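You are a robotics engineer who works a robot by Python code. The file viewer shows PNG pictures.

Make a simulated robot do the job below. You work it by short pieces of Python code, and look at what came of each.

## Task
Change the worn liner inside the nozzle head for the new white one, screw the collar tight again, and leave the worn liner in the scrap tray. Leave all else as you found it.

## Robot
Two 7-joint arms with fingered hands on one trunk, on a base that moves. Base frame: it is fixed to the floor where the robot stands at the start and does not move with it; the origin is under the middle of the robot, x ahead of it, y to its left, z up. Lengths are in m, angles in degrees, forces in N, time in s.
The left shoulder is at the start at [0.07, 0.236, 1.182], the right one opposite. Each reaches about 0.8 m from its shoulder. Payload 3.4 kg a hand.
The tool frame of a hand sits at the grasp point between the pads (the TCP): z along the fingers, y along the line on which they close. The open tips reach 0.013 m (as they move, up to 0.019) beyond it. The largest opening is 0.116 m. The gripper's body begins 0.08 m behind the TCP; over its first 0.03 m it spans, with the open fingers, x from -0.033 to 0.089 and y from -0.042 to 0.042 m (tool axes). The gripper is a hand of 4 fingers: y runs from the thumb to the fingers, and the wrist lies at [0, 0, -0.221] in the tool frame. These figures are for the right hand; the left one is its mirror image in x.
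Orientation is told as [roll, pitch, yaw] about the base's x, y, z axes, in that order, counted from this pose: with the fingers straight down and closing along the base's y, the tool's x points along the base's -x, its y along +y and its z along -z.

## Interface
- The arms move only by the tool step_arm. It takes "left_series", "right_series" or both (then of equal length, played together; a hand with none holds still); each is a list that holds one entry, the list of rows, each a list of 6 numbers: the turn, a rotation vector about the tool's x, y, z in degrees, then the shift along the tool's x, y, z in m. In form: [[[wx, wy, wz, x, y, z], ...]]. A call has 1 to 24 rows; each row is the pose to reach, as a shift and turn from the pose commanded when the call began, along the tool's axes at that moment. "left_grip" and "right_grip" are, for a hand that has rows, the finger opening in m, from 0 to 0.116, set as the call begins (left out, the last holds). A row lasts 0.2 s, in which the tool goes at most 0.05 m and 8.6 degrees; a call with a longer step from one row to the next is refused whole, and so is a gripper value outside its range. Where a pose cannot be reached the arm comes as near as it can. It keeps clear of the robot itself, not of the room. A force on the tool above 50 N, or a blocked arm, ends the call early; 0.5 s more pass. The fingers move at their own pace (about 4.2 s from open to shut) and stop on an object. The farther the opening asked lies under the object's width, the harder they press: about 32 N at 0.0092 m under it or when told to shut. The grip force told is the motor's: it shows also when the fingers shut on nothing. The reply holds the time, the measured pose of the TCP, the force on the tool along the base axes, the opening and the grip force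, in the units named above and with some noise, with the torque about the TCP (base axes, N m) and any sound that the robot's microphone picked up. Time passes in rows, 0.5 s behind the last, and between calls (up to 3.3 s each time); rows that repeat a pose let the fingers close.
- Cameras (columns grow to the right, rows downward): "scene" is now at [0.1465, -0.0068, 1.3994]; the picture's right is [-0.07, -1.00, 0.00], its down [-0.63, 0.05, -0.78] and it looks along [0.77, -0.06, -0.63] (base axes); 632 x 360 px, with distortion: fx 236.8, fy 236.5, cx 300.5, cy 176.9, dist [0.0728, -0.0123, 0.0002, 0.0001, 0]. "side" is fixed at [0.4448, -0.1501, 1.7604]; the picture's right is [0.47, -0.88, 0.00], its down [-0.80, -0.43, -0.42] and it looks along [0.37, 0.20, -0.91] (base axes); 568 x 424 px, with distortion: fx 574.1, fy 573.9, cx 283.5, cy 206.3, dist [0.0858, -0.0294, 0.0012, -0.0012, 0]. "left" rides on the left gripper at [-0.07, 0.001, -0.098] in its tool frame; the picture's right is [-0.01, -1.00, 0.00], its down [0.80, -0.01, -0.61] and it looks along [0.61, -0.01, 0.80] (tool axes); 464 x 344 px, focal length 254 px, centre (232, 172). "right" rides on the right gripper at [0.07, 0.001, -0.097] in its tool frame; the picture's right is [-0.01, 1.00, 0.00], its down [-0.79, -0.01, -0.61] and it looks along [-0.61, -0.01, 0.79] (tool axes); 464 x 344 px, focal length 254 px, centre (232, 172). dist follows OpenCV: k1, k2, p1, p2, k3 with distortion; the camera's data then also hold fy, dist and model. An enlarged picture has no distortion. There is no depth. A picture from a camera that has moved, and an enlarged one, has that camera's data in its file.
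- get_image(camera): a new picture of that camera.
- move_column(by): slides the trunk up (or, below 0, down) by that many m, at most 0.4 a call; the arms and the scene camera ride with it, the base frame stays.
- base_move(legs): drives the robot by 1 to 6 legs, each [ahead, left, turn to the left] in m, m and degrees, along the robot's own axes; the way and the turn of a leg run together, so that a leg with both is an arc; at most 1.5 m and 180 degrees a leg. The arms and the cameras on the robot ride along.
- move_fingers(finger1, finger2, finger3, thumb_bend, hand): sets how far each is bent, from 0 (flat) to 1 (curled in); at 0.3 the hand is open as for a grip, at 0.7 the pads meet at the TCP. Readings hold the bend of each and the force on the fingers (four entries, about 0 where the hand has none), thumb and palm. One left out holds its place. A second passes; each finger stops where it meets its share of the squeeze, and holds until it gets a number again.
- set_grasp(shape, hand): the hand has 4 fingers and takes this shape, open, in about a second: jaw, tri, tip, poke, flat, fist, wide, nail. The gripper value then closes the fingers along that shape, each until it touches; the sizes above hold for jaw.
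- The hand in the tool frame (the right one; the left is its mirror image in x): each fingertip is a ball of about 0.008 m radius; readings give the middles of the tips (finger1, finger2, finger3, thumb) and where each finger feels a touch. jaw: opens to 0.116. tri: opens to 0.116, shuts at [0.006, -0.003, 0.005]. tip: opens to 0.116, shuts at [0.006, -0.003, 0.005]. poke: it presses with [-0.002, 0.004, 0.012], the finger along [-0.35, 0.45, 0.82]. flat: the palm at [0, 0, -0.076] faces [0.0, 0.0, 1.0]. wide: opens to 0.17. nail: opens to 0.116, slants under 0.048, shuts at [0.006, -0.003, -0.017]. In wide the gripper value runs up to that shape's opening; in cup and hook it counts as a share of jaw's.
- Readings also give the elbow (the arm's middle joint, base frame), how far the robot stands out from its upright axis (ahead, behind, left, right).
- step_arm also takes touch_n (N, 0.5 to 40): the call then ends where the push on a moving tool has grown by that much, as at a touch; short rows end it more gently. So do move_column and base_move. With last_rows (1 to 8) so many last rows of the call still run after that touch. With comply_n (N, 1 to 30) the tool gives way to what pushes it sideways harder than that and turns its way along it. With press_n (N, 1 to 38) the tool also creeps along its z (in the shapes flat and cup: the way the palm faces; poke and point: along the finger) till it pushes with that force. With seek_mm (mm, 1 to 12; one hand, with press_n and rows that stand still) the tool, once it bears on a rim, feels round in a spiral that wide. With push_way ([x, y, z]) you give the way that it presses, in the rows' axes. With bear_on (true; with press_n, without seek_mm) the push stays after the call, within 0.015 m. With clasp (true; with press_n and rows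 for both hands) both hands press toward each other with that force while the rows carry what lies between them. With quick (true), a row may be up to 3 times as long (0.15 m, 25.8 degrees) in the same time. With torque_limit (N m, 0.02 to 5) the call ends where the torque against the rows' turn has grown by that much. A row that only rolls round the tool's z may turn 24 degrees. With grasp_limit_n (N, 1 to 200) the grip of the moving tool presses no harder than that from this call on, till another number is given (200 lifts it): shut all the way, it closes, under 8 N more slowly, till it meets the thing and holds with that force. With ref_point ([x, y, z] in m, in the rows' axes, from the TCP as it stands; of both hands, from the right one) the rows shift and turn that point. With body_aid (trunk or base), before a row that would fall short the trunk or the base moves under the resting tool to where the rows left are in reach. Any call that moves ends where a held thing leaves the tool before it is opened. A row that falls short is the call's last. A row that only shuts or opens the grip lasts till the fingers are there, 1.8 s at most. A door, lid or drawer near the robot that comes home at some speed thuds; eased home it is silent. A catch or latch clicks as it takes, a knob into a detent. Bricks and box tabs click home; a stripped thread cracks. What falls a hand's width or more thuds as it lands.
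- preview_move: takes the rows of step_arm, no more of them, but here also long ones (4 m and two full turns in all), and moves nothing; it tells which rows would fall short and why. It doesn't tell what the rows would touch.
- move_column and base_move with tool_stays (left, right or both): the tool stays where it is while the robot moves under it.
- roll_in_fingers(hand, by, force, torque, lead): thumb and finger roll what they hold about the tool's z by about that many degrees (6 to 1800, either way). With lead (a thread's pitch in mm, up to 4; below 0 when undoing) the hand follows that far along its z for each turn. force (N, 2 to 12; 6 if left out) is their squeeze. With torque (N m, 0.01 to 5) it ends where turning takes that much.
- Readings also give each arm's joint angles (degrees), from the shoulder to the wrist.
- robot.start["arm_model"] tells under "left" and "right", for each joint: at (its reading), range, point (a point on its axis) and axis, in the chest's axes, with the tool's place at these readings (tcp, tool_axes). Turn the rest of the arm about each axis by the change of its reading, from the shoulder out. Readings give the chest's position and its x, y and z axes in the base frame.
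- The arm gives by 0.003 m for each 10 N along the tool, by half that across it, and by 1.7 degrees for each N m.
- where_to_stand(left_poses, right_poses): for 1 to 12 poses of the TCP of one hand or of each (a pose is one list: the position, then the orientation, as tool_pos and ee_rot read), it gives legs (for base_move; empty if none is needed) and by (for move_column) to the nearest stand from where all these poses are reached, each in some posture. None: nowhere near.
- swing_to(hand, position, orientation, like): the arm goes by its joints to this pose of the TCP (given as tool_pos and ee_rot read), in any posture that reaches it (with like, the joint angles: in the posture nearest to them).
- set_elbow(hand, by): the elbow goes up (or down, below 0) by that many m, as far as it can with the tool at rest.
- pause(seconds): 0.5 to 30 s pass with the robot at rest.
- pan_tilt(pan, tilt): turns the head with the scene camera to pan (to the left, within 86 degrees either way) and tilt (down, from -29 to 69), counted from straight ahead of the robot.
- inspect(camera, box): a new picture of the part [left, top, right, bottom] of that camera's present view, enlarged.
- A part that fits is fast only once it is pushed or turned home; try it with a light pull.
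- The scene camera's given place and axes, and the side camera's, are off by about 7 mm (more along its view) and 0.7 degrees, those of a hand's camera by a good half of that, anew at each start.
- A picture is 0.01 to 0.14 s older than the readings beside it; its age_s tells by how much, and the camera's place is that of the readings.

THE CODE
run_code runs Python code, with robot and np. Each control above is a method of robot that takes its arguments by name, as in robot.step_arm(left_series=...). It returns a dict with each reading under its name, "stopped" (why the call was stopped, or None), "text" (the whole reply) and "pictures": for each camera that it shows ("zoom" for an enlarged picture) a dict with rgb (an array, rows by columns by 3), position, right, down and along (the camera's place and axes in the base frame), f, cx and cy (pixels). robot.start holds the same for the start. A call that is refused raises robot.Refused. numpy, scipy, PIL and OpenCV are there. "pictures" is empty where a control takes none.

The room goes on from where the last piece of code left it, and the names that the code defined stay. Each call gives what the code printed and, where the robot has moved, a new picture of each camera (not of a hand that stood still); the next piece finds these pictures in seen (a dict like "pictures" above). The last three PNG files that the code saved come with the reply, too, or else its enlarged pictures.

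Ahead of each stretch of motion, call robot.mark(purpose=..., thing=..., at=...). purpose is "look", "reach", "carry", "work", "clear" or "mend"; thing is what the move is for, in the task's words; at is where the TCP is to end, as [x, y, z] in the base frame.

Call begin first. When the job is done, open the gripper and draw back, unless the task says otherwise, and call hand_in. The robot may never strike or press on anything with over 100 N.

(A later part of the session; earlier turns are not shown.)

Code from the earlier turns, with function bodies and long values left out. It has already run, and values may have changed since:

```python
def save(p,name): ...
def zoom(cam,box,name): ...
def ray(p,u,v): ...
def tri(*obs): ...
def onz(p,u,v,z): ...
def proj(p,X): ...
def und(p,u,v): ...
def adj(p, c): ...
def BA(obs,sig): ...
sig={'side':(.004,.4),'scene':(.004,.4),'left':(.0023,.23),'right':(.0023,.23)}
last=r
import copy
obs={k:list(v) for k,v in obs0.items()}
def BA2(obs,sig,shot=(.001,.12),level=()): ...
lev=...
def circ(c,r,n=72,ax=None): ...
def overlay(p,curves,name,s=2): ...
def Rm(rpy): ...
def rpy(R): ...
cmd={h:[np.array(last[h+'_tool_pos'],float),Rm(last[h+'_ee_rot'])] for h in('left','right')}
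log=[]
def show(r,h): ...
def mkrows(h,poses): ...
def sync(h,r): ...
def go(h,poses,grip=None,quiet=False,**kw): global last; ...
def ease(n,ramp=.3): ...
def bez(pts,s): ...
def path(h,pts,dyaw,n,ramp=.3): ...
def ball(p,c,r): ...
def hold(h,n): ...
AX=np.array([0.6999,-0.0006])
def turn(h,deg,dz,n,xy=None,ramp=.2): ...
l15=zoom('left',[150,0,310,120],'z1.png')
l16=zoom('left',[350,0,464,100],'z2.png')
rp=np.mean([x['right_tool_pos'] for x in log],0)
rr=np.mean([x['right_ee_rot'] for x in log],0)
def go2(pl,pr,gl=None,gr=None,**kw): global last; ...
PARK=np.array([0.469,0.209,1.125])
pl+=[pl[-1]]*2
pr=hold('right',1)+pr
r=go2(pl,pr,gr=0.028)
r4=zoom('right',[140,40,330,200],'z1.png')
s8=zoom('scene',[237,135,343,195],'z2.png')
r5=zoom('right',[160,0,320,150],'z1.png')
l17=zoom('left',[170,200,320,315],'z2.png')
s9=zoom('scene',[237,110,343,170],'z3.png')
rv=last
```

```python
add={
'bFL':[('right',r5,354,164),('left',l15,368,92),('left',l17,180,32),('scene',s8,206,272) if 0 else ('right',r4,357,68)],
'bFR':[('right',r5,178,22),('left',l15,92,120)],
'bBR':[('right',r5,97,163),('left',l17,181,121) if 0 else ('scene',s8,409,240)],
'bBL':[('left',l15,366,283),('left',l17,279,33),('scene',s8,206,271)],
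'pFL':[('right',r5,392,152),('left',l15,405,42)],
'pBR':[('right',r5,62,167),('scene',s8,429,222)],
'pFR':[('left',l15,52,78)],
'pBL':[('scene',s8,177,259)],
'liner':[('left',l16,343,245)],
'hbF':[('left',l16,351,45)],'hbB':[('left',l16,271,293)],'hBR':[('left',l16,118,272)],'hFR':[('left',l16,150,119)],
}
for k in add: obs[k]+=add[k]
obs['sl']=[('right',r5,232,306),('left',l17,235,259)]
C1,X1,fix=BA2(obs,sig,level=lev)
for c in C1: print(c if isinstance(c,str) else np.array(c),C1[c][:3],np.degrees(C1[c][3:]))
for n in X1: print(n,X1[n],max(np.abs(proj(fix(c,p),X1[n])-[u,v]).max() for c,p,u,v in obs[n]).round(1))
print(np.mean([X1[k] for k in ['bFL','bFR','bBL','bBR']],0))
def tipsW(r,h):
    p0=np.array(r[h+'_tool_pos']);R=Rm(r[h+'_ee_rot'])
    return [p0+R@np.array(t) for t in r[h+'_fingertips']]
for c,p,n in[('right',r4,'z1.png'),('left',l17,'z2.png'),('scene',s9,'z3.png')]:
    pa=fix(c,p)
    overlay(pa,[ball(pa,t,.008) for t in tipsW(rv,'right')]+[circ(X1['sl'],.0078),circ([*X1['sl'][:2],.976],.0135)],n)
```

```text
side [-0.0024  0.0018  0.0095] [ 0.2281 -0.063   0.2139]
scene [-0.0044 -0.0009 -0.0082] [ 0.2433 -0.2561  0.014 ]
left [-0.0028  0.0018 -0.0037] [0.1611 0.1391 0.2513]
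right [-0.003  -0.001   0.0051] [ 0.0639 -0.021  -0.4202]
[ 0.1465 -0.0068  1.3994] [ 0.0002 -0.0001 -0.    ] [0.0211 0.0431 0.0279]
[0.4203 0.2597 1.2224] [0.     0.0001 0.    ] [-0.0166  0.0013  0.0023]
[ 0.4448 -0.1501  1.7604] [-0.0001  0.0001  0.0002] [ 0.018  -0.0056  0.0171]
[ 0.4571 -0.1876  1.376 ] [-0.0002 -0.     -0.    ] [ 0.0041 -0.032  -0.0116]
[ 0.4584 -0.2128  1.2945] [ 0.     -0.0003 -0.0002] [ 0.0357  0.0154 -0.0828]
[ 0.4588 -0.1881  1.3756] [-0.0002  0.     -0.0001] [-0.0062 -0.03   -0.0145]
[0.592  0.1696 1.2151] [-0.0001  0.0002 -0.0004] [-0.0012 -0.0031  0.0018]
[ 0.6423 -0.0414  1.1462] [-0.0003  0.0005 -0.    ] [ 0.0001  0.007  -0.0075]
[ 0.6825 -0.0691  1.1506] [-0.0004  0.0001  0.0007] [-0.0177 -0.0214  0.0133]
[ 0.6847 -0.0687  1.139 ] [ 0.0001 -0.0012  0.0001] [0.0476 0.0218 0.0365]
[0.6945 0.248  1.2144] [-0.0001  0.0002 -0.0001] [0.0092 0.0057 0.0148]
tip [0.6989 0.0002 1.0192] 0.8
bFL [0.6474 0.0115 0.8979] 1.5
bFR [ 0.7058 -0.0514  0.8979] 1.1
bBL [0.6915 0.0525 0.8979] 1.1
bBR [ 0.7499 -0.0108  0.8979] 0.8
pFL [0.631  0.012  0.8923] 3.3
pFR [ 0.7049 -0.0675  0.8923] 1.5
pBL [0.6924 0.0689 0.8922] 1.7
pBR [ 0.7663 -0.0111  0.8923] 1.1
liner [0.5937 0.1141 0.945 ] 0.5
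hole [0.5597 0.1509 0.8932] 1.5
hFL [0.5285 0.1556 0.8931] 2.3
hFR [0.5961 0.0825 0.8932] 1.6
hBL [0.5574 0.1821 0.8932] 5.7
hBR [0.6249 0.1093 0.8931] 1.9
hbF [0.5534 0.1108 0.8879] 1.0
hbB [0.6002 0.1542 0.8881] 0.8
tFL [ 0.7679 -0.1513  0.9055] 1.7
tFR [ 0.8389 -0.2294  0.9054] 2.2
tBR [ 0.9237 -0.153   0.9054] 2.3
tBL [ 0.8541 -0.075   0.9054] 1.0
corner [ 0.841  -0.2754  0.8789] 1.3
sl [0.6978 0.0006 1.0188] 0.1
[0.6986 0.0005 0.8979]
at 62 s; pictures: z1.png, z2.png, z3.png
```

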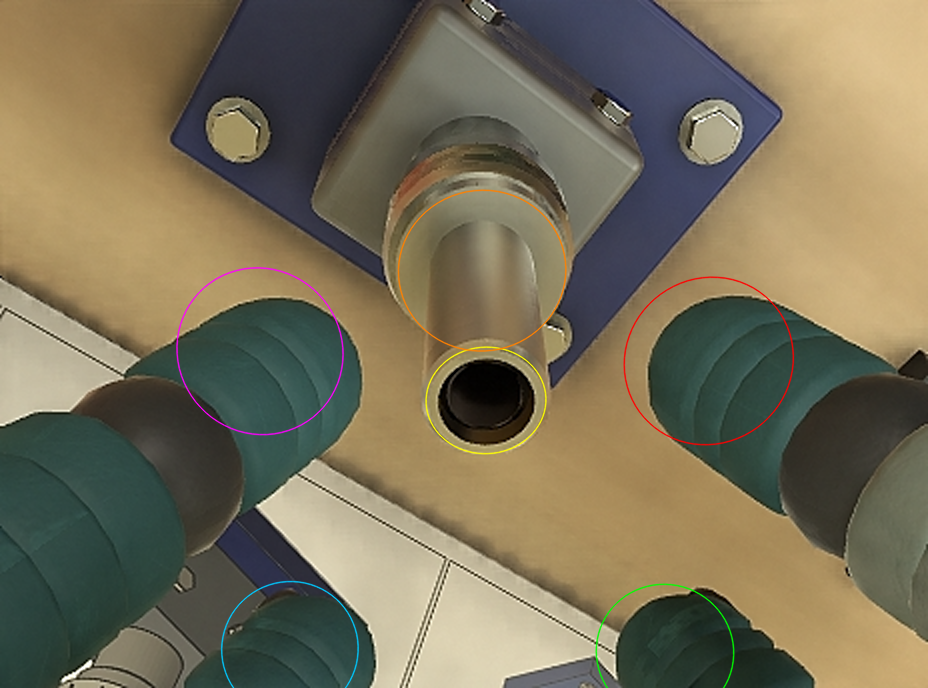

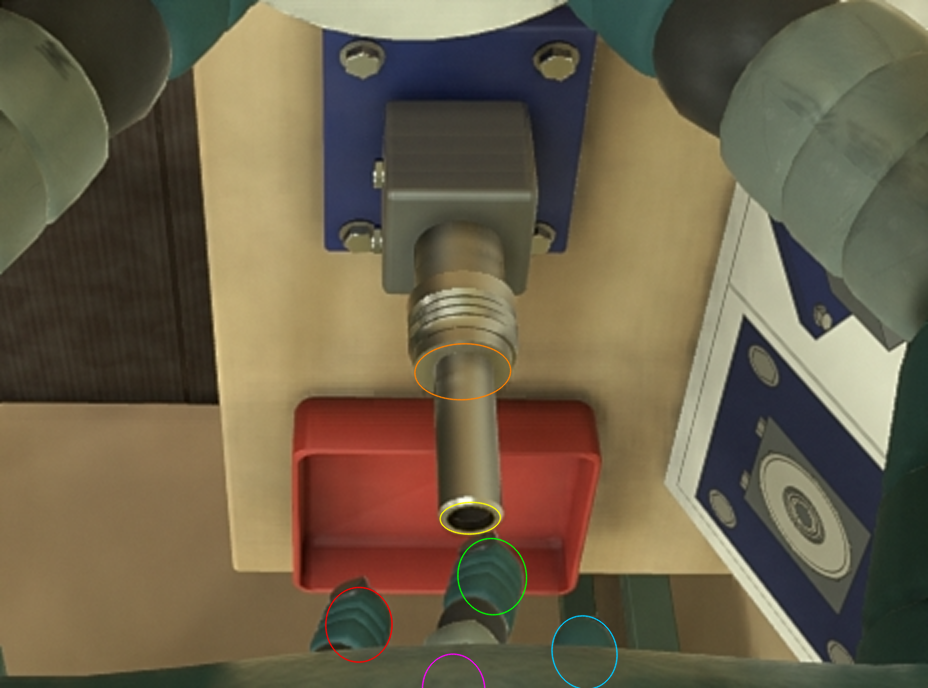

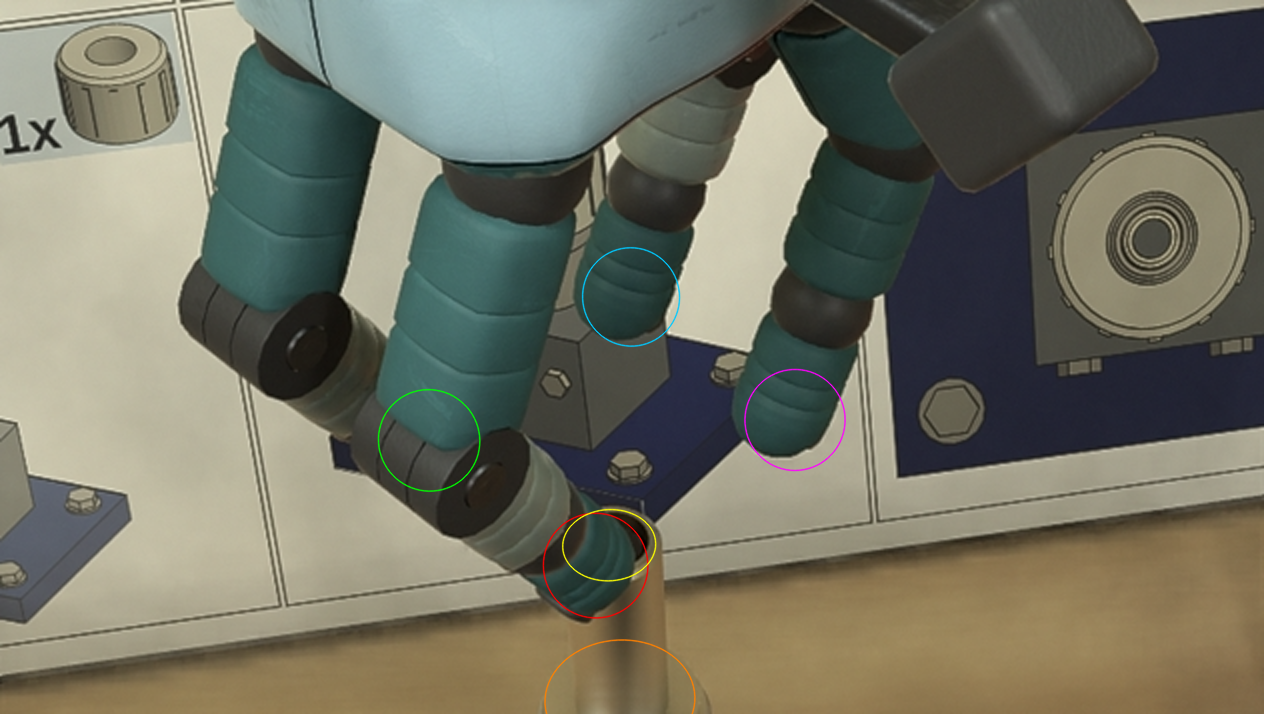

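```python
cmd['right'][0]=np.array([0.6966,-0.0008,1.0555])
Rt=Rm(rv['right_ee_rot']);pa=fix('right',r4)
CT={'position':Rt.T@(pa['position']-cmd['right'][0]),'right':Rt.T@pa['right'],'down':Rt.T@pa['down'],'along':Rt.T@pa['along']}
print(CT)
def intool(p): 
    q=dict(p);q.update(CT);return q
PIN=np.array([0.019,0,0.005])
def tcp_for(pinch,yw): return np.array(pinch)-Rm([0,0,yw])@PIN
YW=78.16
T=tcp_for([0.6979,0.0,1.008],YW);print(T)
robot.mark(purpose='reach',thing='sleeve over the liner',at=T.tolist())
r=go('right',path('right',[[T[0],T[1],1.05],[T[0],T[1],1.04],T],0,7),grip=0.025)
BOX=[170,50,320,165]
r6=zoom('right',BOX,'z1.png')
s10=zoom('scene',[237,135,343,195],'z2.png')
l18=zoom('left',[200,240,290,310],'z3.png')
pa=intool(r6)
overlay(pa,[ball(pa,t,.008) for t in r['right_fingertips']]+[circ([.019,0,-.006],.0078),circ([.019,0,.037],.0135)],'z1.png')
```

```text
{'position': array([ 0.0673, -0.0043, -0.0897]), 'right': array([-0.0014,  1.    ,  0.0068]), 'down': array([-0.7955,  0.003 , -0.606 ]), 'along': array([-0.6059, -0.0063,  0.7955])}
[0.7018 0.0186 1.013 ]
t 63.8 stop None
   tool_pos [0.7032, 0.0174, 1.013]
   ee_rot [-0.2, 0.3, 77.9]
   force [0.4, -0.5, 0.0]
   moment [0.01, 0.03, 0.0]
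   width 0.0242
   grasp_force 0.2
   finger forces [0.0, 0.1, 0.0, 0.0, 0.0, 0.0]
   fingertips [[0.0186, 0.0197, 0.005], [-0.0189, 0.0199, 0.0048], [-0.0188, -0.0199, 0.0052], [0.0182, -0.0217, 0.0044]]
   joint angles [104.4, 18.0, -97.5, 92.1, -76.6, 86.9, 125.0]
  * left_touch [[-0.0147, 0.0138, 0.0047], [0.0149, 0.014, 0.004], [0.0143, -0.0146, 0.0044], [-0.0156, -0.0131, 0.0042]]
  * right joints allow a turn about the tool's z of [50.0, -290.0]
   cmd [0.7018 0.0186 1.013 ] [ 0.    0.   78.16] chest z 1.1823
z1.png (344, 464, 3) {'position': array([ 0.6892, -0.0504,  1.1101]), 'right': array([-0.9761,  0.2175, -0.0044]), 'down': array([0.1708, 0.7789, 0.6034]), 'along': array([ 0.1346,  0.5882, -0.7974]), 'f': 760.5, 'cx': 193.1, 'cy': 364.9, 'age_s': 0.047}
z2.png (357, 632, 3) {'position': array([ 0.4571, -0.1874,  1.376 ]), 'right': array([ 0.5323, -0.8465,  0.0014]), 'down': array([-0.6943, -0.4376, -0.5714]), 'along': array([ 0.4843,  0.3032, -0.8207]), 'f': 1411.1, 'cx': 377.7, 'cy': 249.4, 'age_s': 0.041}
z3.png (344, 464, 3) {'position': array([0.4203, 0.2598, 1.2223]), 'right': array([0.7185, 0.6955, 0.0014]), 'down': array([ 0.5533, -0.5728,  0.6047]), 'along': array([ 0.4213, -0.4337, -0.7965]), 'f': 1249.4, 'cx': 168.1, 'cy': -334.2, 'age_s': 0.049}
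at 64 s; pictures: scene, right, side, z2.png, z3.png, z1.png
```

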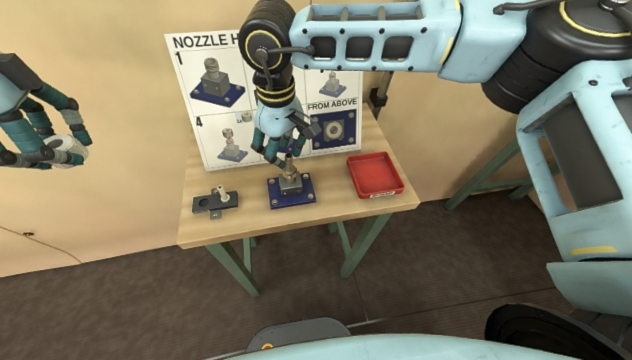

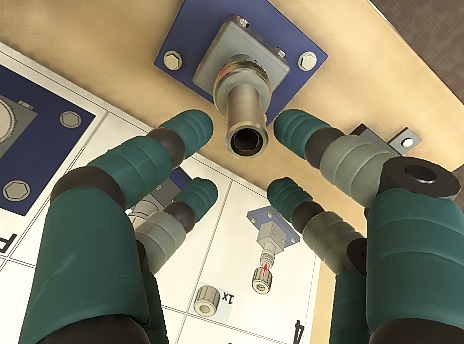

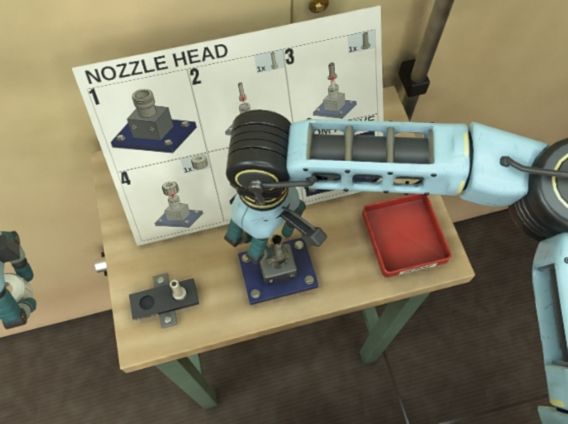

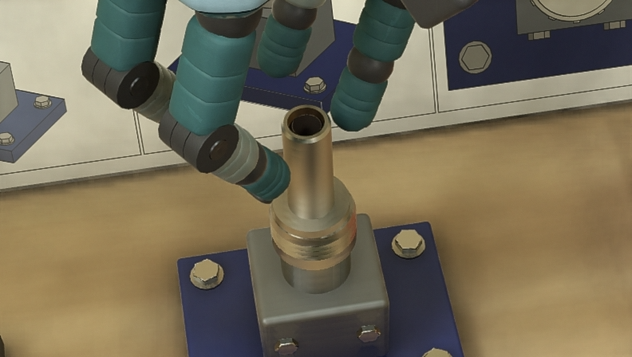

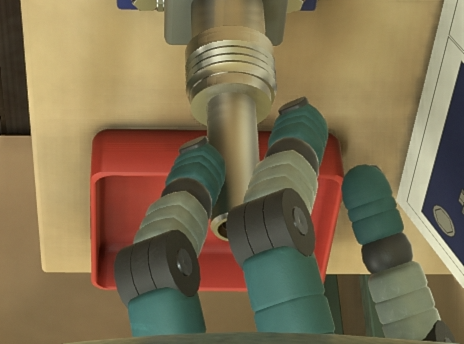

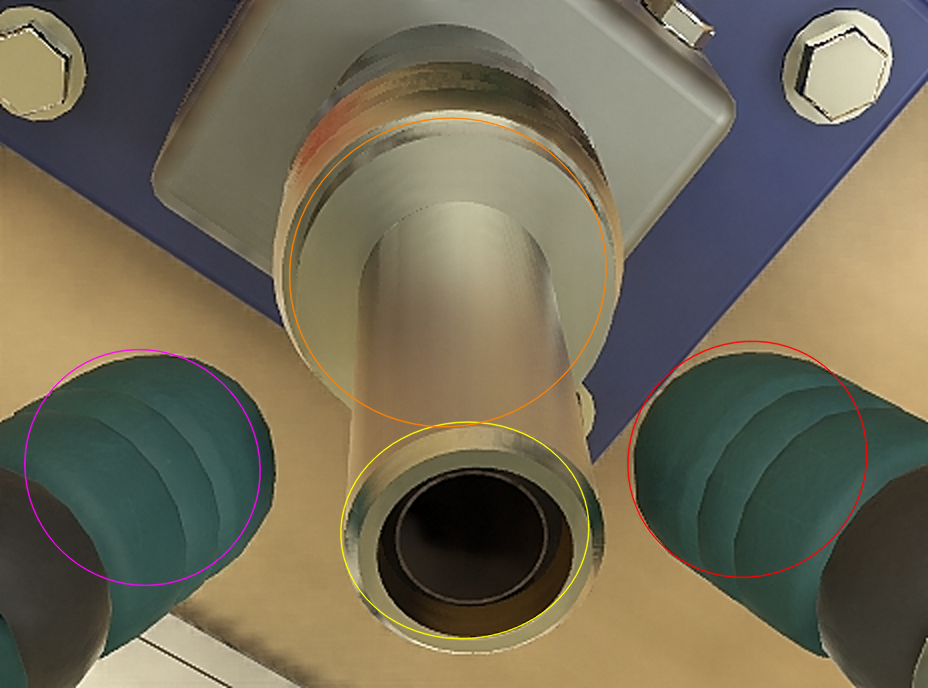

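```python
Rc=cmd['right'][1]
P=(cmd['right'][0]+Rc@np.array([-.0007,.0007,0]),Rc)
r=go('right',[P]*5,grip=0.010,grasp_limit_n=8)
r7=zoom('right',BOX,'z1.png')
s11=zoom('scene',[237,135,343,195],'z2.png')
```

```text
t 65.8 stop None
   tool_pos [0.703, 0.0185, 1.0111]
   ee_rot [-0.2, 0.3, 77.9]
   force [0.6, -0.5, 0.7]
   moment [0.02, 0.03, -0.02]
   width 0.012
   grasp_force 5.6
   finger forces [4.7, 0.0, 0.1, 0.0, 4.7, 0.0]
   fingertips [[0.0191, 0.0141, 0.0054], [-0.0187, 0.0074, 0.002], [-0.0192, -0.0068, 0.0017], [0.0187, -0.0135, 0.0039]]
   joint angles [104.4, 17.7, -97.5, 91.9, -76.6, 86.8, 125.1]
  * left_mean force [0.07, -0.09, -0.05]
  * left_touch [[-0.0156, 0.0139, 0.0039], [0.0152, 0.0137, 0.0042], [0.0149, -0.0137, 0.0045], [-0.0157, -0.0132, 0.0039]]
  * right_mean force [-0.01, -0.05, 0.07]
  * right_touch [[0.0181, 0.0079, 0.0047], None, None, [0.0192, -0.0083, 0.004]]
  * right joints allow a turn about the tool's z of [50.0, -290.0]
   cmd [0.7013 0.0194 1.013 ] [ 0.    0.   78.16] chest z 1.1823
z1.png (344, 464, 3) {'position': array([ 0.6868, -0.0509,  1.1081]), 'right': array([-0.976 ,  0.2176, -0.0032]), 'down': array([0.1716, 0.7786, 0.6036]), 'along': array([ 0.1338,  0.5886, -0.7972]), 'f': 760.5, 'cx': 193.1, 'cy': 364.9, 'age_s': 0.023}
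z2.png (357, 632, 3) {'position': array([ 0.457 , -0.1874,  1.376 ]), 'right': array([ 0.5323, -0.8465,  0.0015]), 'down': array([-0.6943, -0.4376, -0.5714]), 'along': array([ 0.4843,  0.3032, -0.8207]), 'f': 1411.1, 'cx': 377.7, 'cy': 249.4, 'age_s': 0.051}
at 66 s; pictures: scene, right, side, z1.png, z2.png
```

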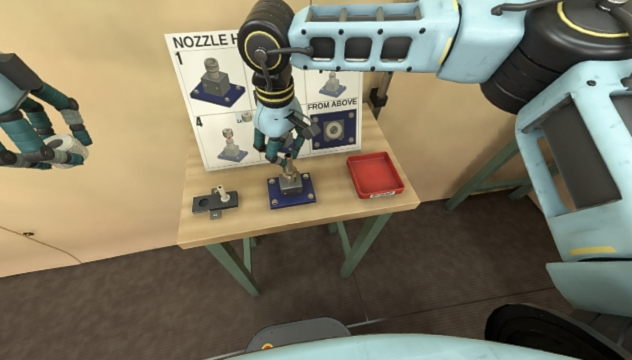

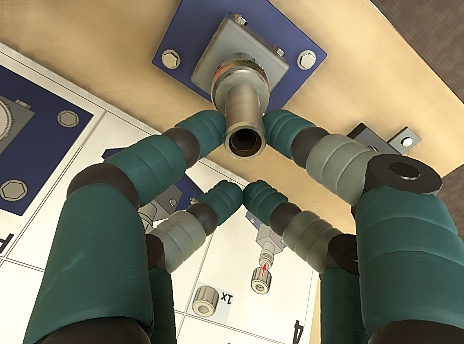

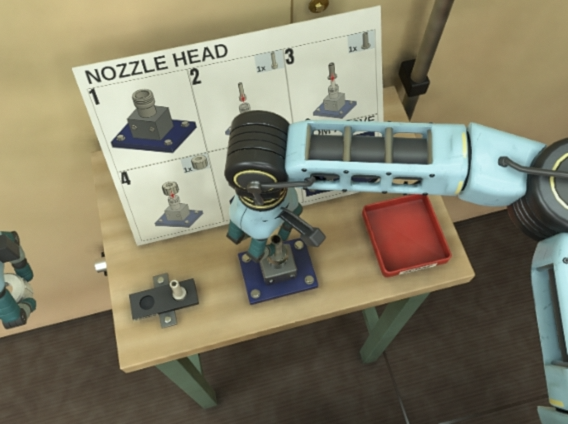

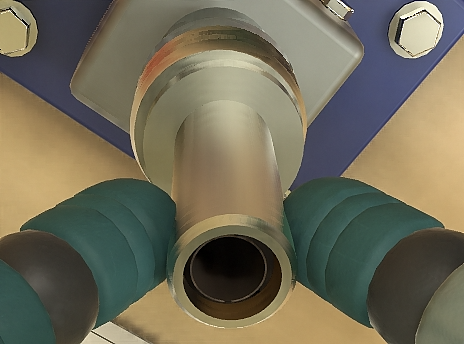

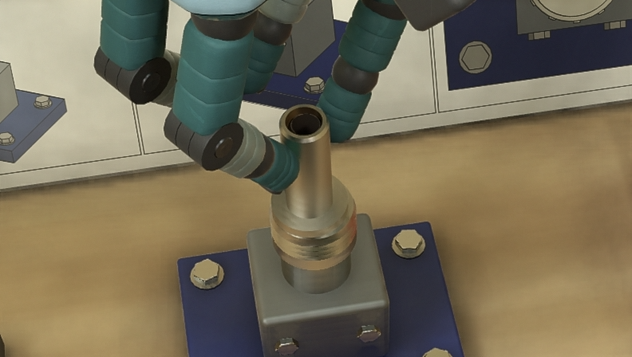

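```python
sleeve_at=copy.deepcopy(cmd['right'])
robot.mark(purpose='carry',thing='sleeve (off the liner, to the table)',at=tcp_for([0.7563,-0.0997,0.917],105).tolist())
r=go('right',turn('right',0,0.057,11),grip=0.006,touch_n=5)
r8=zoom('right',BOX,'z1.png')
s12=zoom('scene',[237,125,343,185],'z2.png')
l19=zoom('left',[200,240,290,310],'z3.png')
```

```text
t 68.7 stop None
   tool_pos [0.7027, 0.0178, 1.0687]
   ee_rot [-0.2, 0.2, 77.9]
   force [0.0, 0.5, -0.2]
   moment [-0.02, 0.02, -0.03]
   width 0.0104
   grasp_force 8.1
   finger forces [7.5, 0.0, 0.0, 0.1, 7.5, 0.1]
   fingertips [[0.0191, 0.0141, 0.0054], [-0.0185, 0.0065, 0.0019], [-0.0195, -0.0057, 0.0022], [0.0191, -0.0142, 0.0049]]
   joint angles [109.0, 17.0, -93.4, 88.6, -72.1, 92.9, 123.6]
  * left_touch [[-0.0149, 0.0136, 0.0037], [0.0152, 0.0144, 0.0034], [0.0154, -0.014, 0.0043], [-0.0166, -0.0128, 0.0036]]
  * right_touch [[0.0181, 0.0078, 0.0052], None, None, [0.0197, -0.0077, 0.0053]]
  * right joints allow a turn about the tool's z of [50.0, -290.0]
   cmd [0.7013 0.0194 1.07  ] [ 0.    0.   78.16] chest z 1.1823
z1.png (344, 464, 3) {'position': array([ 0.6881, -0.0499,  1.1666]), 'right': array([-0.9762,  0.2164, -0.0064]), 'down': array([0.169 , 0.7798, 0.6028]), 'along': array([ 0.1354,  0.5874, -0.7978]), 'f': 760.5, 'cx': 193.1, 'cy': 364.9, 'age_s': 0.033}
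z2.png (357, 632, 3) {'position': array([ 0.457 , -0.1873,  1.376 ]), 'right': array([ 0.5323, -0.8465,  0.0015]), 'down': array([-0.6943, -0.4376, -0.5714]), 'along': array([ 0.4844,  0.3031, -0.8207]), 'f': 1414.8, 'cx': 377.8, 'cy': 309.2, 'age_s': 0.027}
z3.png (344, 464, 3) {'position': array([0.4202, 0.2598, 1.2223]), 'right': array([0.7185, 0.6956, 0.0013]), 'down': array([ 0.5534, -0.5727,  0.6047]), 'along': array([ 0.4214, -0.4337, -0.7964]), 'f': 1249.4, 'cx': 168.1, 'cy': -334.2, 'age_s': 0.035}
at 69 s; pictures: scene, right, side, z1.png, z2.png, z3.png
```

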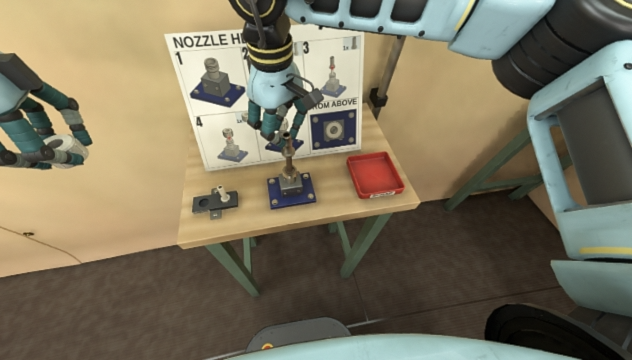

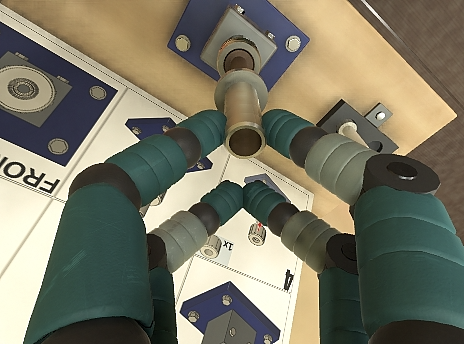

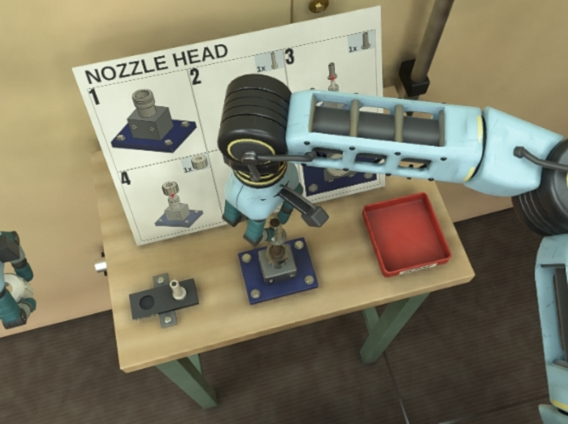

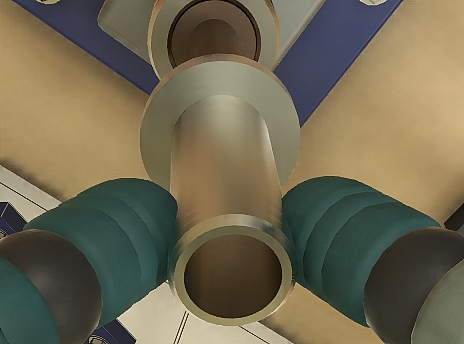

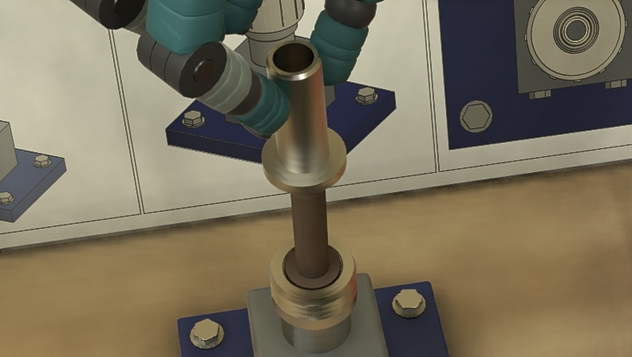

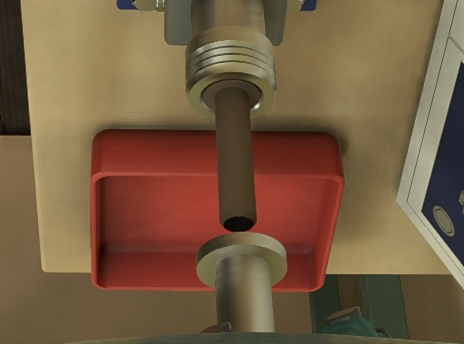

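```python
r8b=zoom('right',[170,0,320,115],'z1.png')
sleeve_up=copy.deepcopy(cmd['right']);sleeve_up_r=last
SP=np.array([0.7563,-0.0997])
T=tcp_for([*SP,0.925],105)
ps=path('right',[[T[0],T[1],1.08],[T[0],T[1],1.05],T],105-YW,12)
print(np.array([p for p,R in ps]))
r=go('right',ps)
r9=zoom('right',BOX,'z2.png')
s13=zoom('scene',[275,155,381,215],'z3.png')
```

```text
z1.png (344, 464, 3) {'position': array([ 0.6881, -0.0499,  1.1666]), 'right': array([-0.9762,  0.2164, -0.0064]), 'down': array([0.169 , 0.7798, 0.6028]), 'along': array([ 0.1354,  0.5874, -0.7978]), 'f': 760.5, 'cx': 193.1, 'cy': 514.5, 'age_s': 0.033}
[[ 0.7029  0.0161  1.0703]
 [ 0.7079  0.0061  1.0711]
 [ 0.7162 -0.0107  1.0718]
 [ 0.7276 -0.0336  1.0703]
 [ 0.739  -0.0564  1.062 ]
 [ 0.7468 -0.0721  1.0421]
 [ 0.75   -0.0785  1.0161]
 [ 0.751  -0.0806  0.9893]
 [ 0.7513 -0.0812  0.9637]
 [ 0.7514 -0.0813  0.945 ]
 [ 0.7514 -0.0813  0.9337]
 [ 0.7514 -0.0813  0.93  ]]
t 71.7 stop None
   tool_pos [0.7513, -0.0833, 0.9291]
   ee_rot [0.0, 0.0, 104.8]
   force [-0.5, -0.2, -1.4]
   moment [0.0, 0.03, -0.03]
   width 0.0104
   grasp_force 7.8
   finger forces [7.4, 0.1, 0.0, 0.1, 7.5, 0.1]
   fingertips [[0.0191, 0.0141, 0.0054], [-0.0185, 0.0065, 0.0019], [-0.0195, -0.0057, 0.0022], [0.0191, -0.0142, 0.0049]]
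   joint angles [96.2, 40.8, -102.2, 112.3, -88.8, 80.6, 96.2]
  * left_touch [[-0.0138, 0.0141, 0.0036], [0.0156, 0.0139, 0.0046], [0.0153, -0.0141, 0.0037], [-0.0161, -0.0123, 0.0035]]
  * right_touch [[0.017, 0.0071, 0.0053], None, None, [0.0191, -0.0082, 0.0054]]
  * right joints allow a turn about the tool's z of [70.0, -260.0]
   cmd [ 0.7514 -0.0813  0.93  ] [  0.   0. 105.] chest z 1.1819
z2.png (344, 464, 3) {'position': array([ 0.7684, -0.151 ,  1.0251]), 'right': array([-0.9688, -0.248 , -0.0002]), 'down': array([-0.1971,  0.7695,  0.6075]), 'along': array([-0.1504,  0.5885, -0.7943]), 'f': 760.5, 'cx': 193.1, 'cy': 364.9, 'age_s': 0.036}
z3.png (357, 632, 3) {'position': array([ 0.4572, -0.188 ,  1.3757]), 'right': array([ 0.5323, -0.8465,  0.001 ]), 'down': array([-0.6944, -0.4373, -0.5715]), 'along': array([ 0.4842,  0.3035, -0.8206]), 'f': 1411.1, 'cx': 153.9, 'cy': 130.5, 'age_s': 0.03}
at 72 s; pictures: scene, right, side, z1.png, z2.png, z3.png
```

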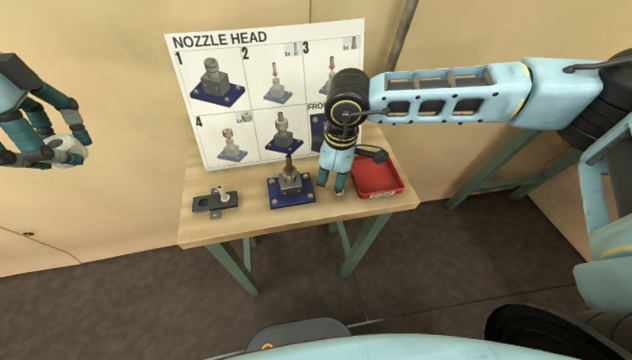

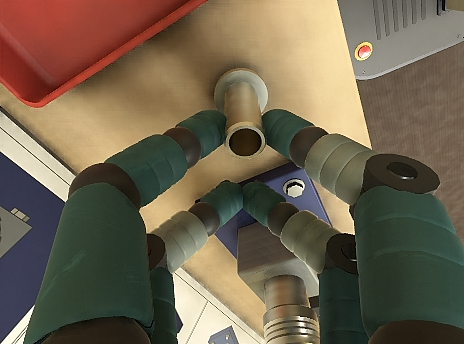

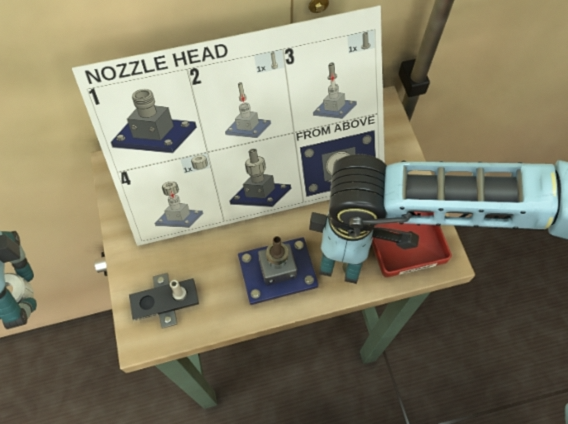

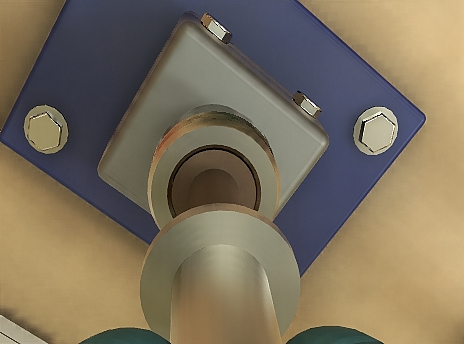

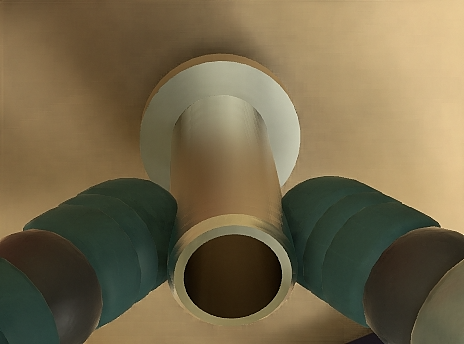

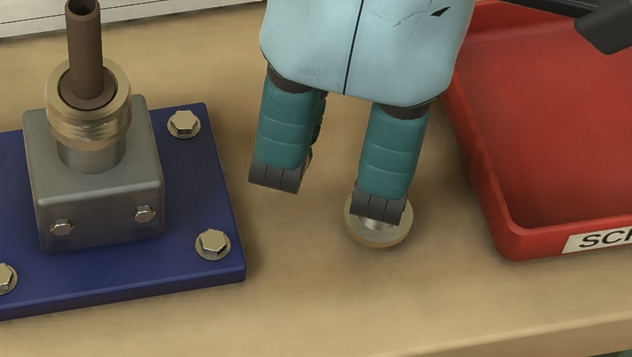

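```python
def lin(h,d,n):
    p0,Rc=cmd[h];return [(p0+np.array(d)*(i+1)/n,Rc) for i in range(n)]
pre=copy.deepcopy(cmd['right']);pre_r=last
r=go('right',lin('right',[0,0,-0.014],12),touch_n=2)
r10=zoom('right',BOX,'z2.png')
s14=zoom('scene',[275,155,381,215],'z3.png')
```

```text
t 74.2 stop stopped in row 10 (right hand): the force on the tool changed by as much as was asked; the commanded pose now lies on the row's line, as far along as the tool got
   tool_pos [0.7533, -0.0816, 0.9218]
   ee_rot [0.1, 0.0, 104.8]
   force [0.0, -0.4, 0.0]
   moment [-0.02, 0.0, -0.01]
   width 0.0104
   grasp_force 8.0
   finger forces [7.9, 0.1, 0.0, 0.0, 8.1, 0.0]
   fingertips [[0.0191, 0.0141, 0.0054], [-0.0185, 0.0065, 0.0019], [-0.0195, -0.0057, 0.0022], [0.0191, -0.0142, 0.0049]]
   joint angles [96.9, 40.3, -104.3, 111.7, -88.8, 78.9, 95.9]
  * left_touch [[-0.015, 0.0137, 0.0045], [0.0149, 0.0144, 0.0038], [0.0145, -0.0134, 0.0038], [-0.0152, -0.0124, 0.0047]]
  * right_touch [[0.018, 0.0074, 0.0052], None, None, [0.0181, -0.0086, 0.0047]]
  * right joints allow a turn about the tool's z of [70.0, -260.0]
  * stopped in row 10 (right hand) the force on the tool changed by as much as was asked; the commanded pose now lies on the row's line, as far along as the tool got
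   cmd [ 0.7533 -0.0816  0.9218] [  0.1   0.  104.8] chest z 1.1819
z2.png (344, 464, 3) {'position': array([ 0.7692, -0.1494,  1.0193]), 'right': array([-0.9687, -0.2481,  0.0012]), 'down': array([-0.1967,  0.7709,  0.6058]), 'along': array([-0.1512,  0.5867, -0.7955]), 'f': 760.5, 'cx': 193.1, 'cy': 364.9, 'age_s': 0.044}
z3.png (357, 632, 3) {'position': array([ 0.4573, -0.1881,  1.3757]), 'right': array([ 0.5323, -0.8465,  0.0009]), 'down': array([-0.6944, -0.4373, -0.5715]), 'along': array([ 0.4842,  0.3036, -0.8206]), 'f': 1411.1, 'cx': 153.9, 'cy': 130.5, 'age_s': 0.038}
at 74 s; pictures: scene, right, side, z2.png, z3.png
```

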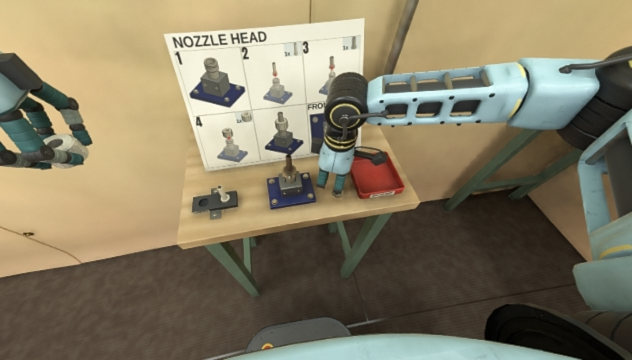

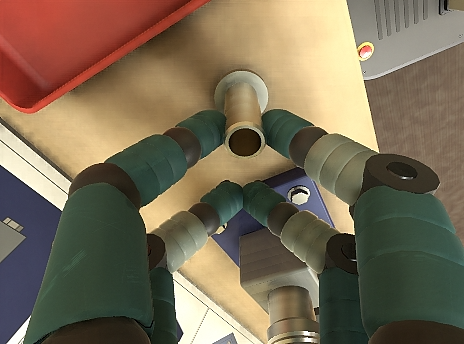

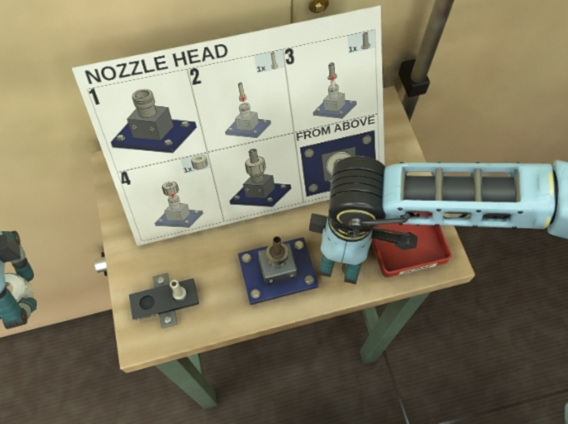

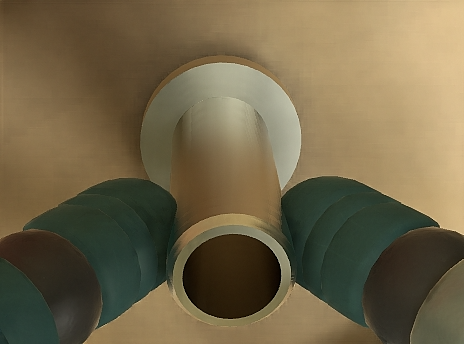

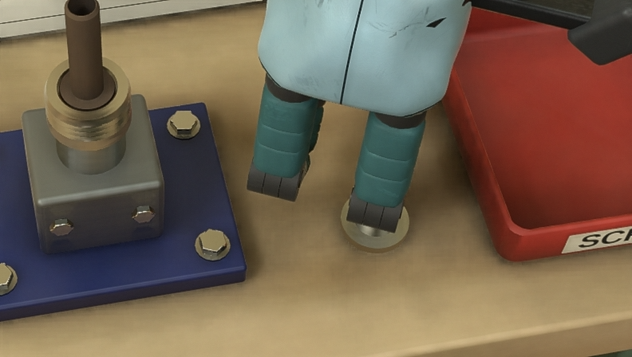

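```python
cmd['right']=[np.array([pre[0][0],pre[0][1],0.923]),pre[1]]
sleeve_down=copy.deepcopy(cmd['right']);sleeve_down_r=last
robot.mark(purpose='clear',thing='sleeve',at=(sleeve_down[0]+[0,0,.05]).tolist())
r=go('right',hold('right',2),grip=0.025)
r11=zoom('right',BOX,'z1.png')
s15=zoom('scene',[237,135,343,195],'z4.png')
l20=zoom('left',[200,240,290,310],'z5.png')
T=sleeve_at[0]+[0,0,-0.003]
robot.mark(purpose='reach',thing='worn liner',at=T.tolist())
S=sleeve_down[0]
def arch(h,T,top,dyaw,n,k=2,ramp=.3):
    S=cmd[h][0]
    pts=[[S[0],S[1],top]]*k+[[T[0],T[1],top]]*k+[T]
    s=ease(n,ramp);P=bez([S]+pts,s);y0=rpy(cmd[h][1])[2]
    fr=np.linalg.norm(P[:,:2]-S[:2],axis=1)/np.linalg.norm(np.array(T[:2])-S[:2])
    return [(P[i],Rm([0,0,y0+dyaw*fr[i]])) for i in range(n)]
ps=arch('right',T,1.075,YW-105,15,k=3)
print(np.array([[*p,rpy(R)[2]] for p,R in ps]))
```

```text
t 75.4 stop None
   tool_pos [0.7532, -0.0814, 0.9217]
   ee_rot [0.1, 0.0, 104.8]
   force [0.2, -0.6, -0.3]
   moment [0.02, 0.0, 0.01]
   width 0.0254
   grasp_force 0.0
   finger forces [0.0, 0.1, 0.0, 0.0, 0.1, 0.0]
   fingertips [[0.0196, 0.0212, 0.0049], [-0.0191, 0.02, 0.0036], [-0.0194, -0.0203, 0.0036], [0.0189, -0.021, 0.0053]]
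   joint angles [96.9, 40.3, -104.3, 111.8, -88.8, 78.8, 95.9]
  * left_mean force [-0.11, -0.04, -0.15]
  * left_touch [[-0.0155, 0.0141, 0.004], [0.015, 0.0143, 0.0044], [0.0154, -0.0138, 0.0043], [-0.016, -0.0135, 0.0032]]
  * right_mean force [-0.04, -0.03, 0.33]
  * right joints allow a turn about the tool's z of [70.0, -260.0]
   cmd [ 0.7514 -0.0813  0.923 ] [  0.   0. 105.] chest z 1.182
z1.png (344, 464, 3) {'position': array([ 0.7691, -0.1494,  1.0191]), 'right': array([-0.9687, -0.2481,  0.001 ]), 'down': array([-0.1967,  0.7704,  0.6064]), 'along': array([-0.1513,  0.5873, -0.7951]), 'f': 760.5, 'cx': 193.1, 'cy': 364.9, 'age_s': 0.023}
z4.png (357, 632, 3) {'position': array([ 0.4573, -0.188 ,  1.3757]), 'right': array([ 0.5323, -0.8465,  0.0009]), 'down': array([-0.6944, -0.4373, -0.5715]), 'along': array([ 0.4842,  0.3036, -0.8206]), 'f': 1411.1, 'cx': 377.7, 'cy': 249.4, 'age_s': 0.051}
z5.png (344, 464, 3) {'position': array([0.4205, 0.2594, 1.2225]), 'right': array([0.7185, 0.6955, 0.0014]), 'down': array([ 0.5535, -0.5729,  0.6044]), 'along': array([ 0.4212, -0.4334, -0.7967]), 'f': 1249.4, 'cx': 168.1, 'cy': -334.2, 'age_s': 0.025}
[[  0.7514  -0.0813   0.9261 105.0015]
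 [  0.7514  -0.0813   0.9355 105.0015]
 [  0.7514  -0.0813   0.9511 105.0009]
 [  0.7514  -0.0813   0.9729 104.9939]
 [  0.7513  -0.0811   1.0002 104.9377]
 [  0.7507  -0.08     1.0283 104.6356]
 [  0.7477  -0.0739   1.0553 103.0273]
 [  0.7376  -0.0536   1.0703  97.5989]
 [  0.7252  -0.0286   1.0734  90.9557]
 [  0.7127  -0.0035   1.0722  84.2721]
 [  0.7026   0.0168   1.0596  78.8594]
 [  0.7013   0.0193   1.0381  78.1897]
 [  0.7013   0.0194   1.0225  78.1622]
 [  0.7013   0.0194   1.0131  78.1615]
 [  0.7013   0.0194   1.01    78.1615]]
at 75 s; pictures: scene, right, side, z1.png, z4.png, z5.png
```

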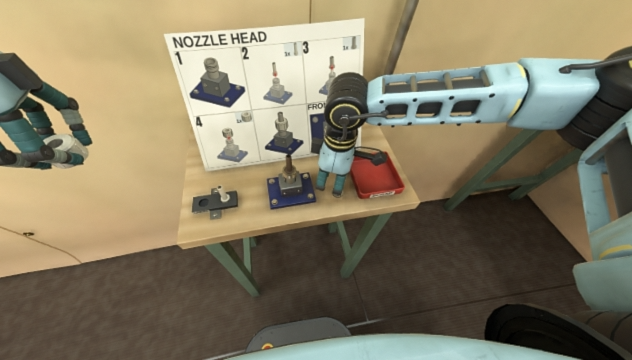

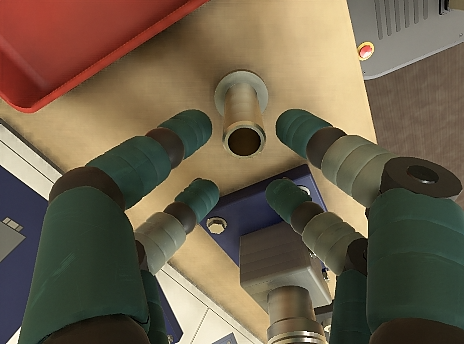

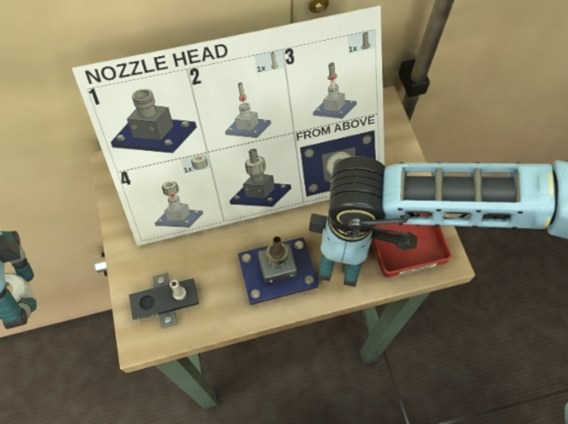

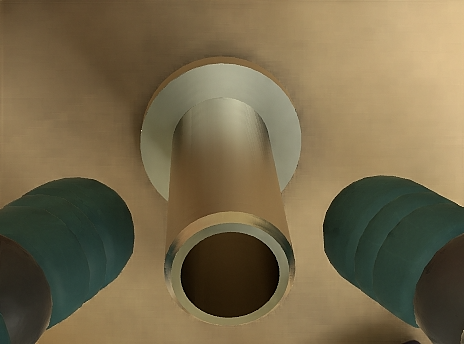

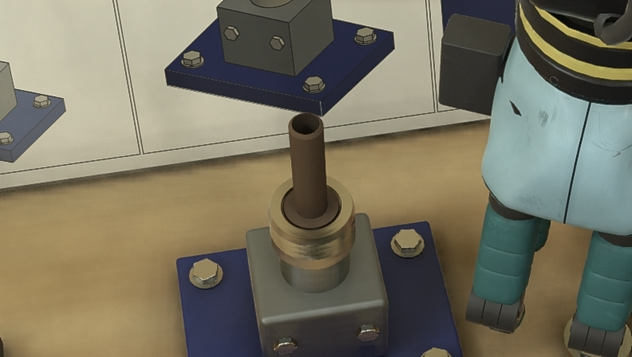

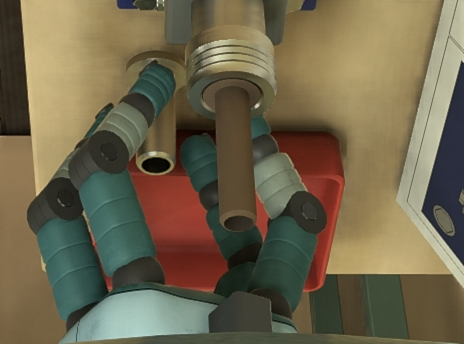

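```python
ps=arch('right',T,1.064,YW-105,15,k=3)
r=go('right',ps,grip=0.022)
r12=zoom('right',BOX,'z1.png')
s16=zoom('scene',[237,135,343,195],'z2.png')
pa=intool(r12)
overlay(pa,[ball(pa,t,.008) for t in r['right_fingertips']]+[circ([.019,0,-.006],.0056),circ([.019,0,.037],.0095),circ([.019,0,.037],.0135)],'z1.png')
```

```text
t 78.8 stop None
   tool_pos [0.7035, 0.0175, 1.0084]
   ee_rot [0.1, 0.1, 78.2]
   force [0.0, 0.1, -0.1]
   moment [0.02, -0.02, -0.01]
   width 0.0224
   grasp_force 0.1
   finger forces [0.0, 0.1, 0.0, 0.0, 0.0, 0.0]
   fingertips [[0.0194, 0.0194, 0.005], [-0.0185, 0.0191, 0.0045], [-0.0193, -0.0188, 0.0049], [0.0195, -0.0189, 0.004]]
   joint angles [105.2, 18.0, -98.7, 92.3, -75.7, 85.7, 124.5]
  * left_touch [[-0.0155, 0.0136, 0.0034], [0.0152, 0.014, 0.0037], [0.0147, -0.0145, 0.0045], [-0.0166, -0.013, 0.004]]
  * right joints allow a turn about the tool's z of [50.0, -290.0]
   cmd [0.7013 0.0194 1.01  ] [ 0.    0.   78.16] chest z 1.1803
z1.png (344, 464, 3) {'position': array([ 0.6873, -0.0516,  1.1068]), 'right': array([-0.977 ,  0.2131,  0.0006]), 'down': array([0.1703, 0.7786, 0.604 ]), 'along': array([ 0.1282,  0.5903, -0.797 ]), 'f': 760.5, 'cx': 193.1, 'cy': 364.9, 'age_s': 0.045}
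z2.png (357, 632, 3) {'position': array([ 0.4571, -0.1874,  1.3747]), 'right': array([ 0.5324, -0.8465,  0.0014]), 'down': array([-0.6943, -0.4376, -0.5713]), 'along': array([ 0.4843,  0.3032, -0.8207]), 'f': 1411.1, 'cx': 377.7, 'cy': 249.4, 'age_s': 0.039}
at 79 s; pictures: scene, right, side, z2.png, z1.png
```

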